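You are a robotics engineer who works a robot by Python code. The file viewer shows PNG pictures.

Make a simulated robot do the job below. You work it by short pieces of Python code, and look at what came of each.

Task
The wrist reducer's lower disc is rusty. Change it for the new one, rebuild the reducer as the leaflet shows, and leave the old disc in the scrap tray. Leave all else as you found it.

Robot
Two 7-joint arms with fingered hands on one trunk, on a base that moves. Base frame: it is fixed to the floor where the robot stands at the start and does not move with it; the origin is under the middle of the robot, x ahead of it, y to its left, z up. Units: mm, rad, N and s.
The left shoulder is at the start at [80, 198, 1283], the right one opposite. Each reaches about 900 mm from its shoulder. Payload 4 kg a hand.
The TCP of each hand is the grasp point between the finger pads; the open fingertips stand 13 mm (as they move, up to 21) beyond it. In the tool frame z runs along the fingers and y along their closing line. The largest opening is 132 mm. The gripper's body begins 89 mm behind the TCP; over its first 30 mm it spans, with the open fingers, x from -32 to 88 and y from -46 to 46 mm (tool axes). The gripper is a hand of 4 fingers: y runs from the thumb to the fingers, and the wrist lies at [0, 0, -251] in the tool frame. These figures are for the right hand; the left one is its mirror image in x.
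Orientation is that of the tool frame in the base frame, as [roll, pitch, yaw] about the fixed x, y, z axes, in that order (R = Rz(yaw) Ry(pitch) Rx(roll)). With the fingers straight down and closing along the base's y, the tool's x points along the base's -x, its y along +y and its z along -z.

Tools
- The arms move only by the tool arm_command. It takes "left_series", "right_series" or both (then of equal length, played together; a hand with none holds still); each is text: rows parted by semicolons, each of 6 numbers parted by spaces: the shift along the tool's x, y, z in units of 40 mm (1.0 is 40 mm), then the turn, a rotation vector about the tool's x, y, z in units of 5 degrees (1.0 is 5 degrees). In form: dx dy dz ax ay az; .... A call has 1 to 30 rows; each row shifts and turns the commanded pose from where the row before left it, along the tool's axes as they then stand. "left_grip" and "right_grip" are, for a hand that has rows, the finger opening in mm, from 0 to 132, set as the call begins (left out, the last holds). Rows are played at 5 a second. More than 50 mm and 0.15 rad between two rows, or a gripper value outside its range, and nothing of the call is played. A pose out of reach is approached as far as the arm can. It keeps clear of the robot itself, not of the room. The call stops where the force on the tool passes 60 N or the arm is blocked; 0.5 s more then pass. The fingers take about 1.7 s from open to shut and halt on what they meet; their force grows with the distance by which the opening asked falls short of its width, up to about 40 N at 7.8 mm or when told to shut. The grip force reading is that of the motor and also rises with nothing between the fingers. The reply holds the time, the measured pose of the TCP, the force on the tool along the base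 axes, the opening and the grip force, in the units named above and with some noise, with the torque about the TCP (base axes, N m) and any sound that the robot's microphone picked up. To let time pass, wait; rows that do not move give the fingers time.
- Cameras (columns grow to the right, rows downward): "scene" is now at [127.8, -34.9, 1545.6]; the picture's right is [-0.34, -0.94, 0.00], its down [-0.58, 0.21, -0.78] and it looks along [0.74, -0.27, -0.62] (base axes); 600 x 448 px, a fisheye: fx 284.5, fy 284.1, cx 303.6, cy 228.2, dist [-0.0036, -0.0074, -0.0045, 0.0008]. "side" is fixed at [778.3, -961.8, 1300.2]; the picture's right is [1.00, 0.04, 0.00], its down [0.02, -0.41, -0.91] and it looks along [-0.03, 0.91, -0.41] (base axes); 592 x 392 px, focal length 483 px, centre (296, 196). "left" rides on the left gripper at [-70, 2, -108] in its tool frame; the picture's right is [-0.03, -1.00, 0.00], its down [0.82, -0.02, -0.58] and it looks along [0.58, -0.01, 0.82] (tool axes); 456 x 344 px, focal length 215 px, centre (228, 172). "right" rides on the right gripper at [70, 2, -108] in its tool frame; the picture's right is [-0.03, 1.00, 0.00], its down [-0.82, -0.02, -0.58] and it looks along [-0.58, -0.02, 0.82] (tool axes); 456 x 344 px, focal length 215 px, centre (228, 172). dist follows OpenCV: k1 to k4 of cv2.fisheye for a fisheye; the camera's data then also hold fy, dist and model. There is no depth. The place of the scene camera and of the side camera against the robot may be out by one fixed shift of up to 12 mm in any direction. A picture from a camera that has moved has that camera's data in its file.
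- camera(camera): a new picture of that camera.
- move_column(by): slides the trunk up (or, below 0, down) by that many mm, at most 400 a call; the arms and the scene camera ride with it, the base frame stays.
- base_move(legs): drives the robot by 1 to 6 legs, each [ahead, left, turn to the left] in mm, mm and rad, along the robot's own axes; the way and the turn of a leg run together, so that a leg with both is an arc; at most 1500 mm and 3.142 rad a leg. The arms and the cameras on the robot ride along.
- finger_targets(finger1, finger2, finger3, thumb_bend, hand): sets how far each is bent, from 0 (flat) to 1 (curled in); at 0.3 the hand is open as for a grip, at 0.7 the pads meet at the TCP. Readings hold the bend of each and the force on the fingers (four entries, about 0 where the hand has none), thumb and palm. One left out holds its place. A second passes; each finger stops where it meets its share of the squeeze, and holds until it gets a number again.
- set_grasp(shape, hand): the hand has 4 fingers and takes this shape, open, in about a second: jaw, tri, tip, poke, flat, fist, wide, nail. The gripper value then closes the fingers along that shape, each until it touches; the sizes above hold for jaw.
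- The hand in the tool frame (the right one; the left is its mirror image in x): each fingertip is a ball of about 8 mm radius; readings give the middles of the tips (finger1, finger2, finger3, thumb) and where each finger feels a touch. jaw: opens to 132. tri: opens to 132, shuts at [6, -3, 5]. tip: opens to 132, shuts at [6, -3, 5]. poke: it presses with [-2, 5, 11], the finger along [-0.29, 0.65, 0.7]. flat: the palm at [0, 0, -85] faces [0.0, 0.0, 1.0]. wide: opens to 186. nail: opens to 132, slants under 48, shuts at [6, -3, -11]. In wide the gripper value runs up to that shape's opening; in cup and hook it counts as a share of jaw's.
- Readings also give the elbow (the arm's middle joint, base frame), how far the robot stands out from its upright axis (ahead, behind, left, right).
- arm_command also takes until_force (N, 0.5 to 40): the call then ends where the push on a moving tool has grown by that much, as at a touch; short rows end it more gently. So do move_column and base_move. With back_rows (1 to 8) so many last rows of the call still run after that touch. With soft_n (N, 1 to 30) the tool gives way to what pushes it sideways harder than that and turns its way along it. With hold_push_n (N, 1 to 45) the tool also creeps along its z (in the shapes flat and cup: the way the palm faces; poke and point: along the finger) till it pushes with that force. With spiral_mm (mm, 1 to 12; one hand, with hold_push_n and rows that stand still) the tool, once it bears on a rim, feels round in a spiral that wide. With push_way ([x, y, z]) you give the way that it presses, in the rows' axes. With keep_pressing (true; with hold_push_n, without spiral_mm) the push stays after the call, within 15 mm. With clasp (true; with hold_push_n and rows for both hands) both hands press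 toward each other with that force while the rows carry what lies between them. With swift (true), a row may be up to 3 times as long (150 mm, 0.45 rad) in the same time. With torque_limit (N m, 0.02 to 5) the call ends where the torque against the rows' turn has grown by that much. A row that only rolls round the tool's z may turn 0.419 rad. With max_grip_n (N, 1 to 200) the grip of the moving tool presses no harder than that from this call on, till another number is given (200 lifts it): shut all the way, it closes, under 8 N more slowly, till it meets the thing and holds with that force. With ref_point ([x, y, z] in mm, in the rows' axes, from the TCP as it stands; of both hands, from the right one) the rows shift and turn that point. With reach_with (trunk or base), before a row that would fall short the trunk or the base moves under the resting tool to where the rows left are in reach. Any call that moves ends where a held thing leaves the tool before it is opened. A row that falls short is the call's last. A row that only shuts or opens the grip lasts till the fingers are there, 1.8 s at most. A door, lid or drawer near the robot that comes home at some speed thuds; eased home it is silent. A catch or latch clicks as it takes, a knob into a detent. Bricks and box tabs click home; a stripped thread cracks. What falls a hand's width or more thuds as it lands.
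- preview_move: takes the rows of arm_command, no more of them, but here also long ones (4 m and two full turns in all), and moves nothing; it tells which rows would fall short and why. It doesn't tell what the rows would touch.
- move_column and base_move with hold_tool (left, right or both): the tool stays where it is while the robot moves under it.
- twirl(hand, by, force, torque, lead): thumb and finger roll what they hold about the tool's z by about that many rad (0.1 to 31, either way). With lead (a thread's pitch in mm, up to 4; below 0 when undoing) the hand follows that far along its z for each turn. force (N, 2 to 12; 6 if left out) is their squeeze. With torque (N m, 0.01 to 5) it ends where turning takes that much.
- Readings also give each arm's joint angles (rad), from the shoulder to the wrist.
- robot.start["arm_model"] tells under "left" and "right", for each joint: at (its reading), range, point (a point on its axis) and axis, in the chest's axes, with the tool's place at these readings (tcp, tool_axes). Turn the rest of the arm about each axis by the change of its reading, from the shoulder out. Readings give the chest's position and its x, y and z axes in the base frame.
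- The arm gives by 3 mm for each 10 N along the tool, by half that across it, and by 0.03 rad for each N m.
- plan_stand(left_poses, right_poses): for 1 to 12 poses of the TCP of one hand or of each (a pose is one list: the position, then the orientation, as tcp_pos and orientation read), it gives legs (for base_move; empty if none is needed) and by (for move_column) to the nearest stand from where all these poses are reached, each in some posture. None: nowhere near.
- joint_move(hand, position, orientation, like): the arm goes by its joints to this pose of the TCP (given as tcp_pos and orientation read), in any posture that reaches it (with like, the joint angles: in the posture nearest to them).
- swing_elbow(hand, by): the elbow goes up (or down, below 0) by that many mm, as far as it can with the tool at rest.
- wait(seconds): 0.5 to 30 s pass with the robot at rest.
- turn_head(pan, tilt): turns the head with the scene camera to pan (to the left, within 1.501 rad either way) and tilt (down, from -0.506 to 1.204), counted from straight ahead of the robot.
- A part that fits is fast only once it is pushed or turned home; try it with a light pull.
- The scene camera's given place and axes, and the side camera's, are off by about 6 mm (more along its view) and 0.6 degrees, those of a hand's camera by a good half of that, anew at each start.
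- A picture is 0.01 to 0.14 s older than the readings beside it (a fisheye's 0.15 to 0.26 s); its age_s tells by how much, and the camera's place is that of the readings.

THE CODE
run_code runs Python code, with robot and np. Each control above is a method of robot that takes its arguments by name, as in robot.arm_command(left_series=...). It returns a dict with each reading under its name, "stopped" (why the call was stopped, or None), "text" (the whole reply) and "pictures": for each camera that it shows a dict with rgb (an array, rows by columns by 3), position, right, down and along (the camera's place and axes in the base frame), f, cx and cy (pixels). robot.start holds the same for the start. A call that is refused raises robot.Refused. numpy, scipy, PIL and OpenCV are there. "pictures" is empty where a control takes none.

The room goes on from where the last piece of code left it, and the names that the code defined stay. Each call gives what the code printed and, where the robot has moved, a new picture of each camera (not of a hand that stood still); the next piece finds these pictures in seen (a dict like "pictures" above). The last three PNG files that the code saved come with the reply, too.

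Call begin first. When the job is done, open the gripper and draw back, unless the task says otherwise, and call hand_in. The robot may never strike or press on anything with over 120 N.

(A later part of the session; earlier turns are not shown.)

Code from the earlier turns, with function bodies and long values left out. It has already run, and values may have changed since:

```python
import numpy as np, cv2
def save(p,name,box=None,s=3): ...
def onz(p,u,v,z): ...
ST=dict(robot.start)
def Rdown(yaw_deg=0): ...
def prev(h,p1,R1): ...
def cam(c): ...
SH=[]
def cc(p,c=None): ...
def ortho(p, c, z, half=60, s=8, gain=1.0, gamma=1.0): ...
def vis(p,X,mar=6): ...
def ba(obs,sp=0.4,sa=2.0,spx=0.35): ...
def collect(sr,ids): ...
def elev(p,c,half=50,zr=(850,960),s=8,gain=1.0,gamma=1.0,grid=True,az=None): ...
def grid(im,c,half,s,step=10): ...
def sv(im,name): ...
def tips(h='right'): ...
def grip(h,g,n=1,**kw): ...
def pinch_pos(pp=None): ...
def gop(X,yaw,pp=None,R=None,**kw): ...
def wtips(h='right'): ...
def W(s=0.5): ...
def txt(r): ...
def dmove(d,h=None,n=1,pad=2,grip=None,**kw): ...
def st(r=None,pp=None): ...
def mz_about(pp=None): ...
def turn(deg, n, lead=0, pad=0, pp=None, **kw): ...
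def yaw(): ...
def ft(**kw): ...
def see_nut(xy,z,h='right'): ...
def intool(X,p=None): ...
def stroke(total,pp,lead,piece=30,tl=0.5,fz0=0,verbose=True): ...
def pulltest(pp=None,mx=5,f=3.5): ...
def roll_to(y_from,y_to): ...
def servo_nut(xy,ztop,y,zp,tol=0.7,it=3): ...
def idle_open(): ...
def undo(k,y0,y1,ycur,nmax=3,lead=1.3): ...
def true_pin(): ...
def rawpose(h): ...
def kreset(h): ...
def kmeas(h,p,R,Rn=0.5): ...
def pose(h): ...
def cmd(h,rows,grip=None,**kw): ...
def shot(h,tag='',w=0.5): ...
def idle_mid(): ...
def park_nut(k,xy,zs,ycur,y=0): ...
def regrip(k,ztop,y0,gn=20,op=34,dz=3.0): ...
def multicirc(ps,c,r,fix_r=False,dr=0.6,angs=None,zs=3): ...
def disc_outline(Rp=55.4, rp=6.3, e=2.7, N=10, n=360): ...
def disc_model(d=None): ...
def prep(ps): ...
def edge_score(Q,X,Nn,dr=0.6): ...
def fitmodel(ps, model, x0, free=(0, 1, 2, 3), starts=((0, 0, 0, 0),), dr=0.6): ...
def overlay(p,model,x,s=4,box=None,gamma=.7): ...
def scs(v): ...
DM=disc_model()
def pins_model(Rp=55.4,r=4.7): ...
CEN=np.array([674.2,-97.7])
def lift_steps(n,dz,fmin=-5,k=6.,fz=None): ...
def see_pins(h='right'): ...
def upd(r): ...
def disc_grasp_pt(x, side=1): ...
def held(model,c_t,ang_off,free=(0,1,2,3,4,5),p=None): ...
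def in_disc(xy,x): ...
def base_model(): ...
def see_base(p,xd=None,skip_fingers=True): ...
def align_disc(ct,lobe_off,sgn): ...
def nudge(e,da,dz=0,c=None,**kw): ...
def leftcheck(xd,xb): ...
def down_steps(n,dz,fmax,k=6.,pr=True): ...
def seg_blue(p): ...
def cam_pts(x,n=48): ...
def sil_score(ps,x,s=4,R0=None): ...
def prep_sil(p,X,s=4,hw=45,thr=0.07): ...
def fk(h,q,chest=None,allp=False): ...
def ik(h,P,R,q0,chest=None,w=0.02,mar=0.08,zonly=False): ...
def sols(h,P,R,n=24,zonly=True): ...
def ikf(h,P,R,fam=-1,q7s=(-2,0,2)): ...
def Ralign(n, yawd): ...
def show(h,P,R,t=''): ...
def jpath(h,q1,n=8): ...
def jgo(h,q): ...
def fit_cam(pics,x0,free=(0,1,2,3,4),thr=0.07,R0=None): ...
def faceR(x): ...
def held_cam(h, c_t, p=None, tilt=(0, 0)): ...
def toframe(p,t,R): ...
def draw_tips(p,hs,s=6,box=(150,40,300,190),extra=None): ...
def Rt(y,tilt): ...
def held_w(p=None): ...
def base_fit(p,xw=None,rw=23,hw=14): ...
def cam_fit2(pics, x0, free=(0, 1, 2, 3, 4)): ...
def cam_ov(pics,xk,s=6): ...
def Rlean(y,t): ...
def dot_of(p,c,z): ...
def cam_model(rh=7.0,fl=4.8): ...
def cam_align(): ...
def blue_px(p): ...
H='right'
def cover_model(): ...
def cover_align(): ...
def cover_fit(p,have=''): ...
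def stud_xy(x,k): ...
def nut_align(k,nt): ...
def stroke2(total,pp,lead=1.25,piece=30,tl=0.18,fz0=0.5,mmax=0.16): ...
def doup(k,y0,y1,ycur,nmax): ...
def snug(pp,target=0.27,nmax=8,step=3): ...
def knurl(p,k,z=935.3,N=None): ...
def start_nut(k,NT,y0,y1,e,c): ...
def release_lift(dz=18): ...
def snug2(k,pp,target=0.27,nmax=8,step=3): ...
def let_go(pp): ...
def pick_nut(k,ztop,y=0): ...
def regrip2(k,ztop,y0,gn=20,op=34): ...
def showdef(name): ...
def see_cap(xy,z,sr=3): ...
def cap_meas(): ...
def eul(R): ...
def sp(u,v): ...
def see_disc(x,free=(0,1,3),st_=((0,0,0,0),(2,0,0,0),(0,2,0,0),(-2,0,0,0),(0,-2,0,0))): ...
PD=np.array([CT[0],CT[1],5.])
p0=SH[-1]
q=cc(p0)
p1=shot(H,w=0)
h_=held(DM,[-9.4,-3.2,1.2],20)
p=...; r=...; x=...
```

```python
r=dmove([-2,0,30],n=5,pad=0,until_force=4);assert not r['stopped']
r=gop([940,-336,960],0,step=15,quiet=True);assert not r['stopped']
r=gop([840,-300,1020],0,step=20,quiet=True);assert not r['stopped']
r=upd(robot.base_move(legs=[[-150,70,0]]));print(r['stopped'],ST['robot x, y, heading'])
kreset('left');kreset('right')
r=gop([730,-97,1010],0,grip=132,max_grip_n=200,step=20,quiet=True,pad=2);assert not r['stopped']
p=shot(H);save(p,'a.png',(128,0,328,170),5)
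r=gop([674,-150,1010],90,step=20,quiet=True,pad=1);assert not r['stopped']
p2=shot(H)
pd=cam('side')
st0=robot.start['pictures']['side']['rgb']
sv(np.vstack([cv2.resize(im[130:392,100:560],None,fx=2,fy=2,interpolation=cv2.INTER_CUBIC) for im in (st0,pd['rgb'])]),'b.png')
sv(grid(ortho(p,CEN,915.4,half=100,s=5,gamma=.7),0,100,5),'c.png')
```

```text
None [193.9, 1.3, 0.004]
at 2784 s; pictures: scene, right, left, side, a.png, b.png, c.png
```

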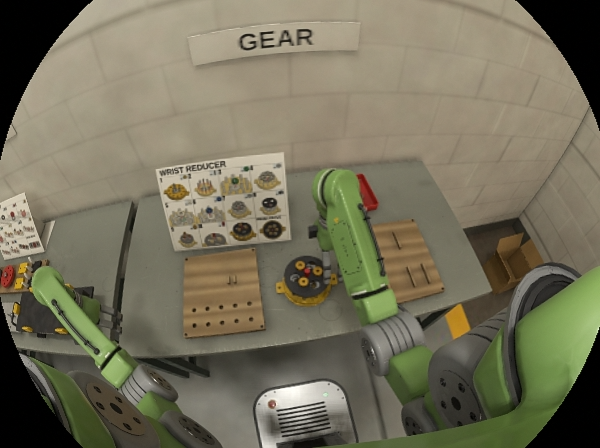

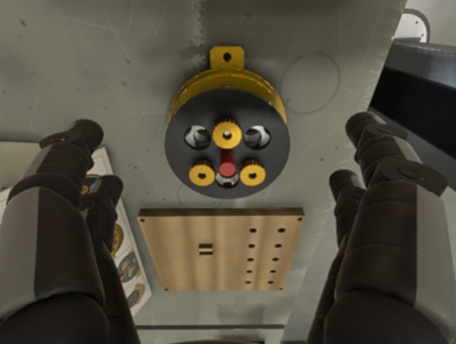

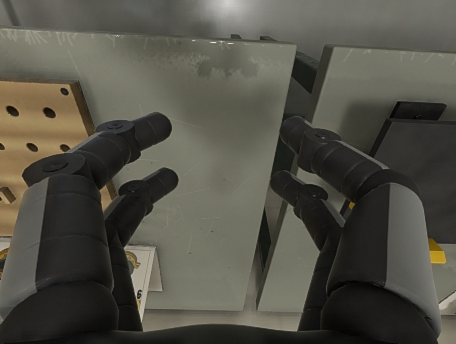

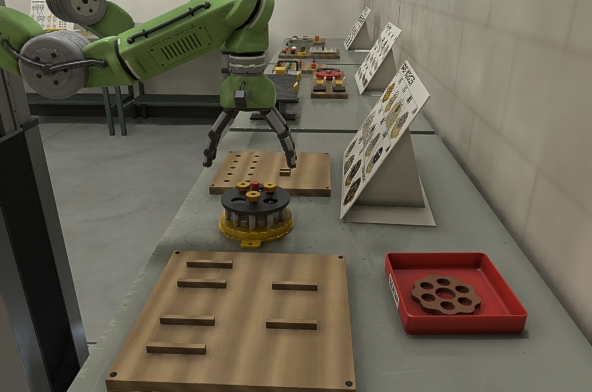

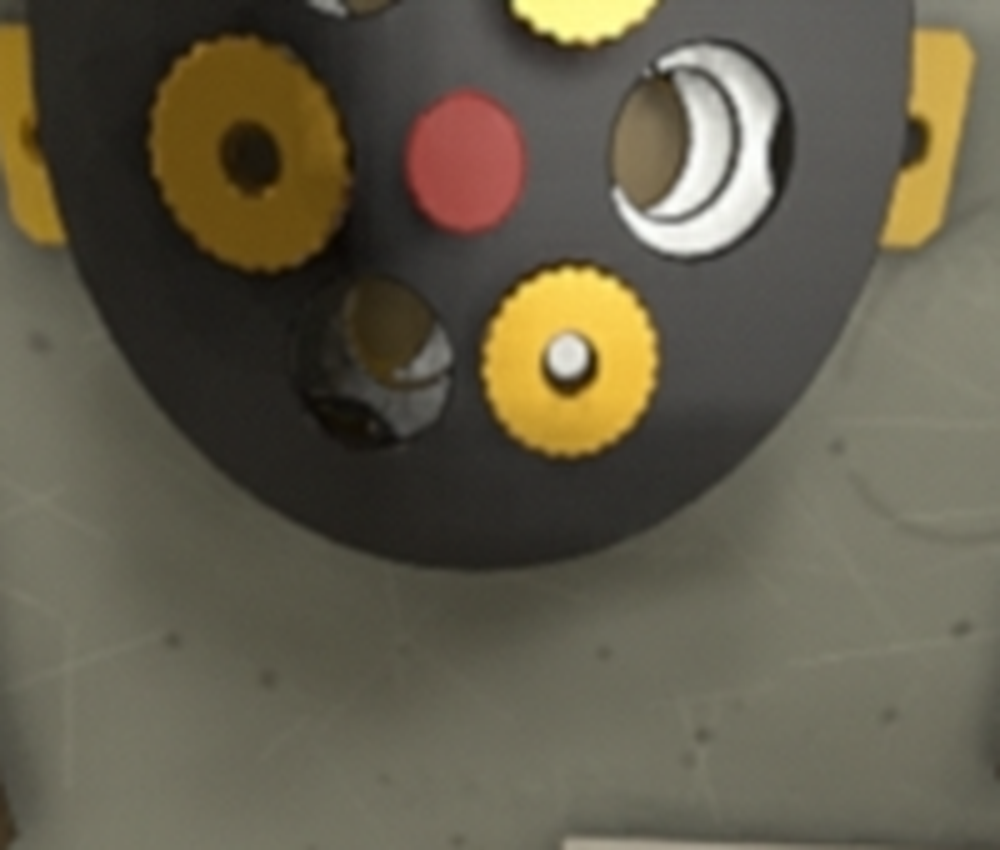

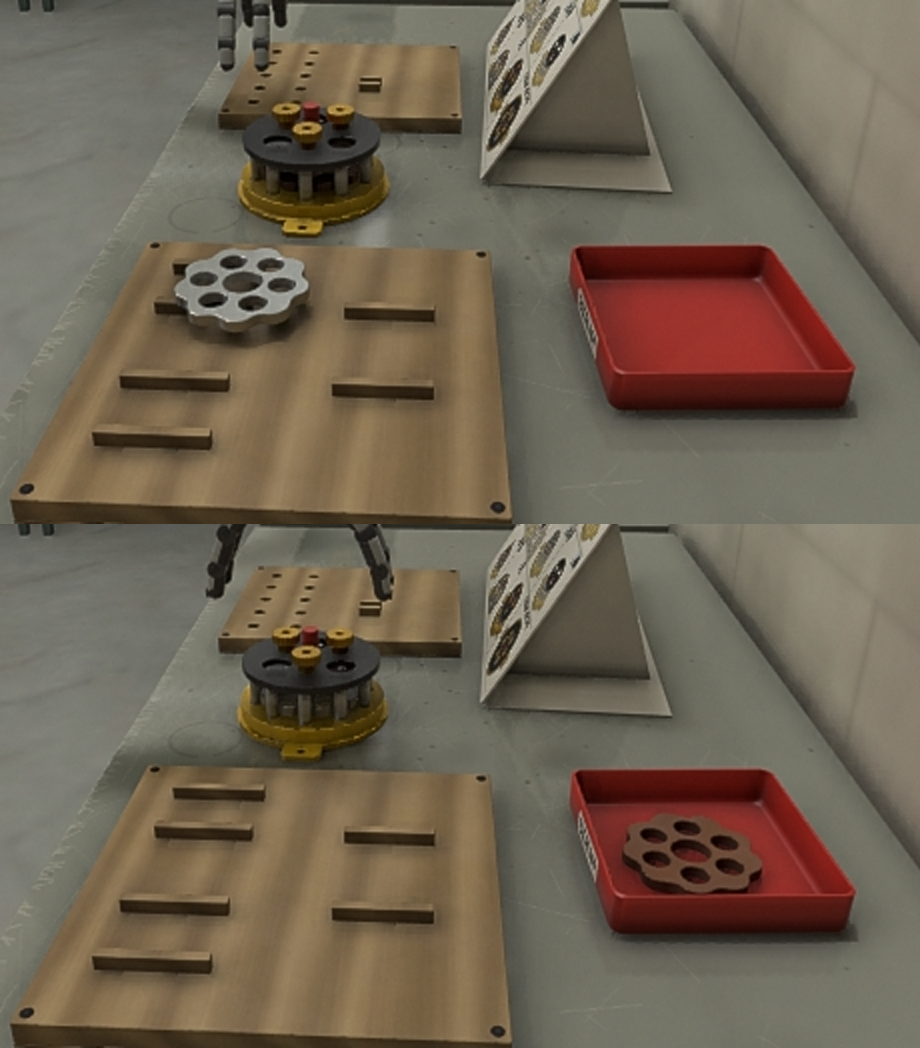

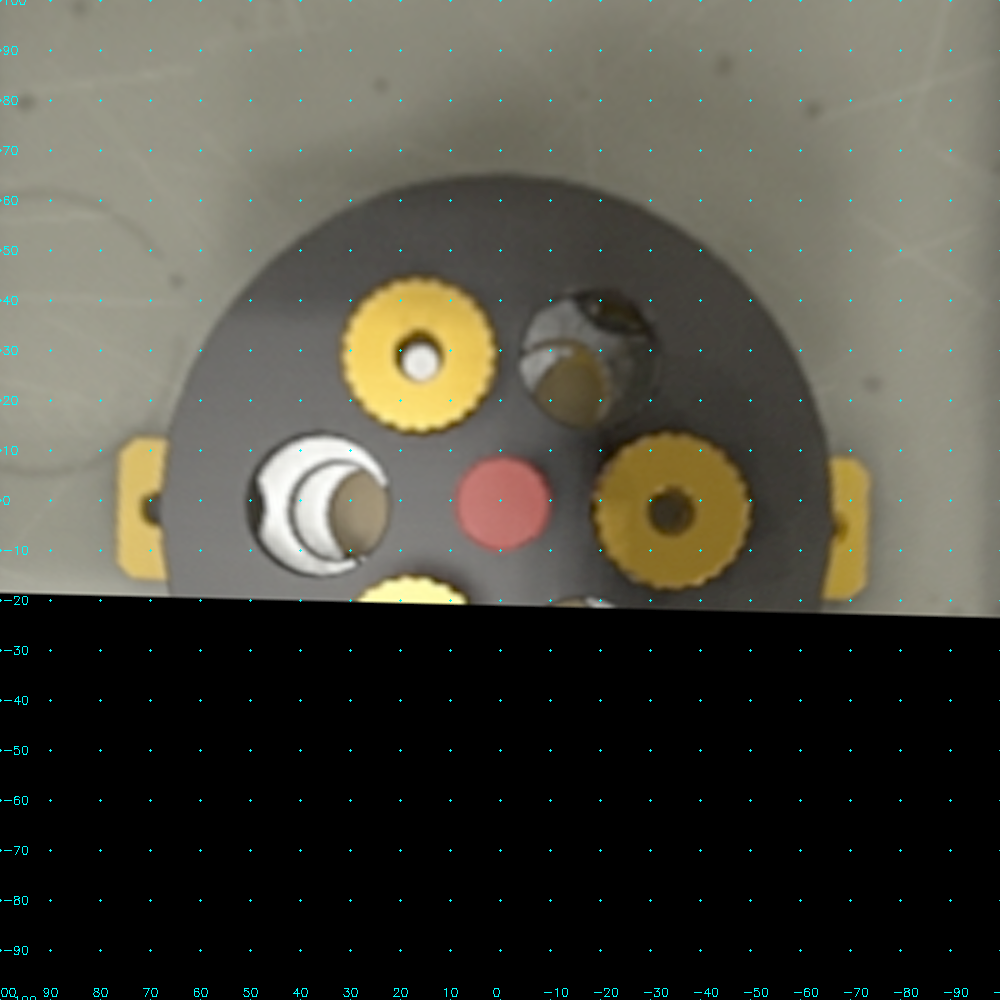

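```python
r=gop([660,-260,1020],20,step=25,quiet=True)
r=upd(robot.base_move(legs=[[-190,0,0]]));print(r['stopped'],ST['robot x, y, heading'])
kreset('left');kreset('right')
r=grip('left',132,n=6);print(ST['left_width'],ST['right_width'],ST['left_tcp_pos'],ST['right_tcp_pos'])
r=W(2)
ps=cam('scene');save(ps,'a.png',(150,130,480,320),3)
```

```text
None [8.4, 1.4, 0.001]
131.2 131.0 [364.6, 478.9, 1020.5] [473.6, -259.5, 1027.0]
at 2793 s; pictures: scene, right, left, side, a.png
```

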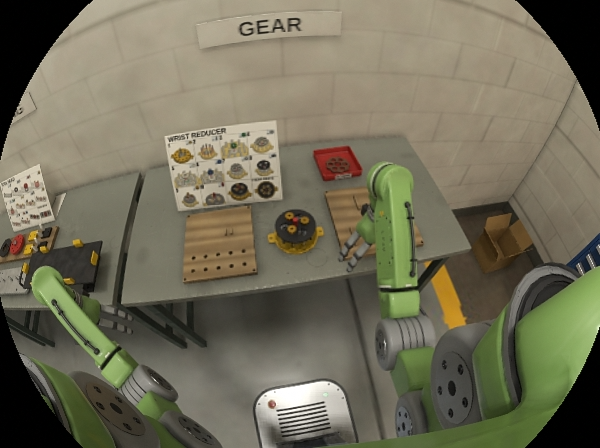

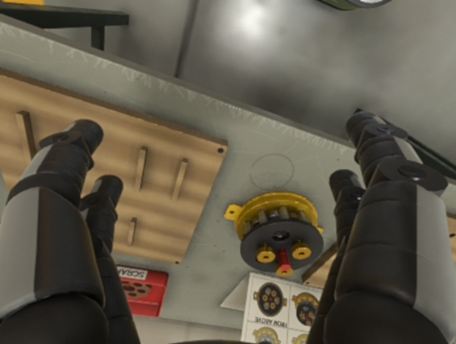

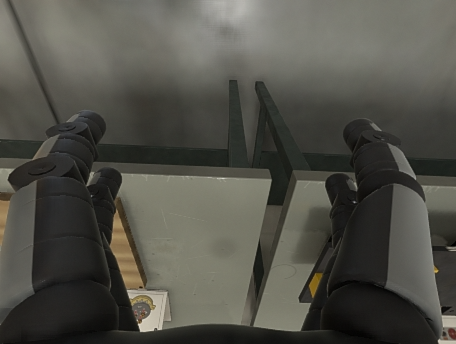

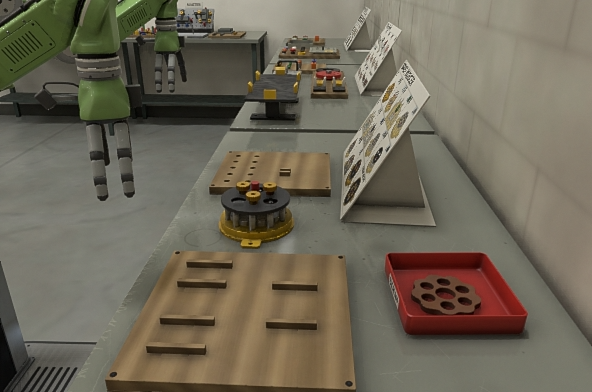

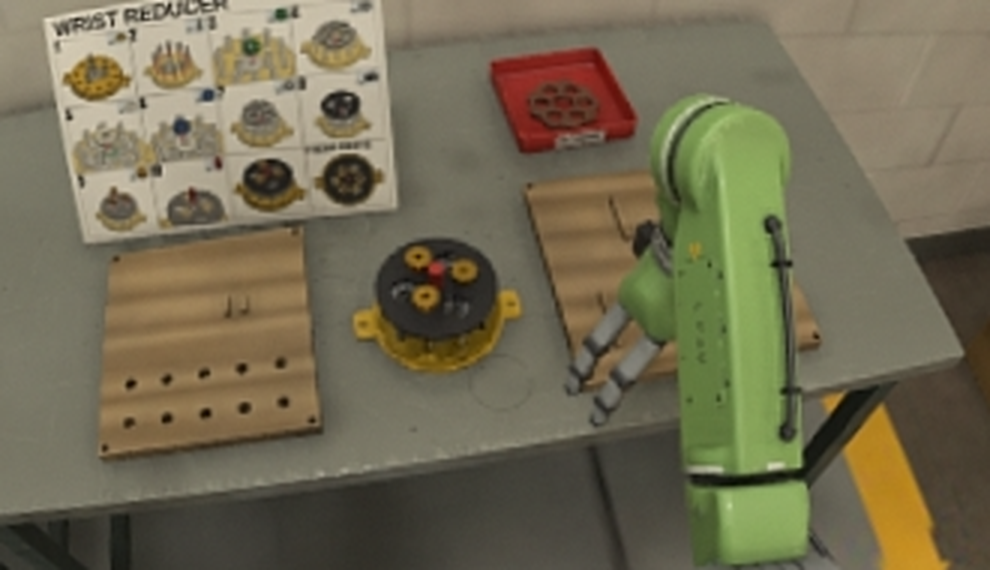

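Request:
hand_in()

```text
Handed in.
```

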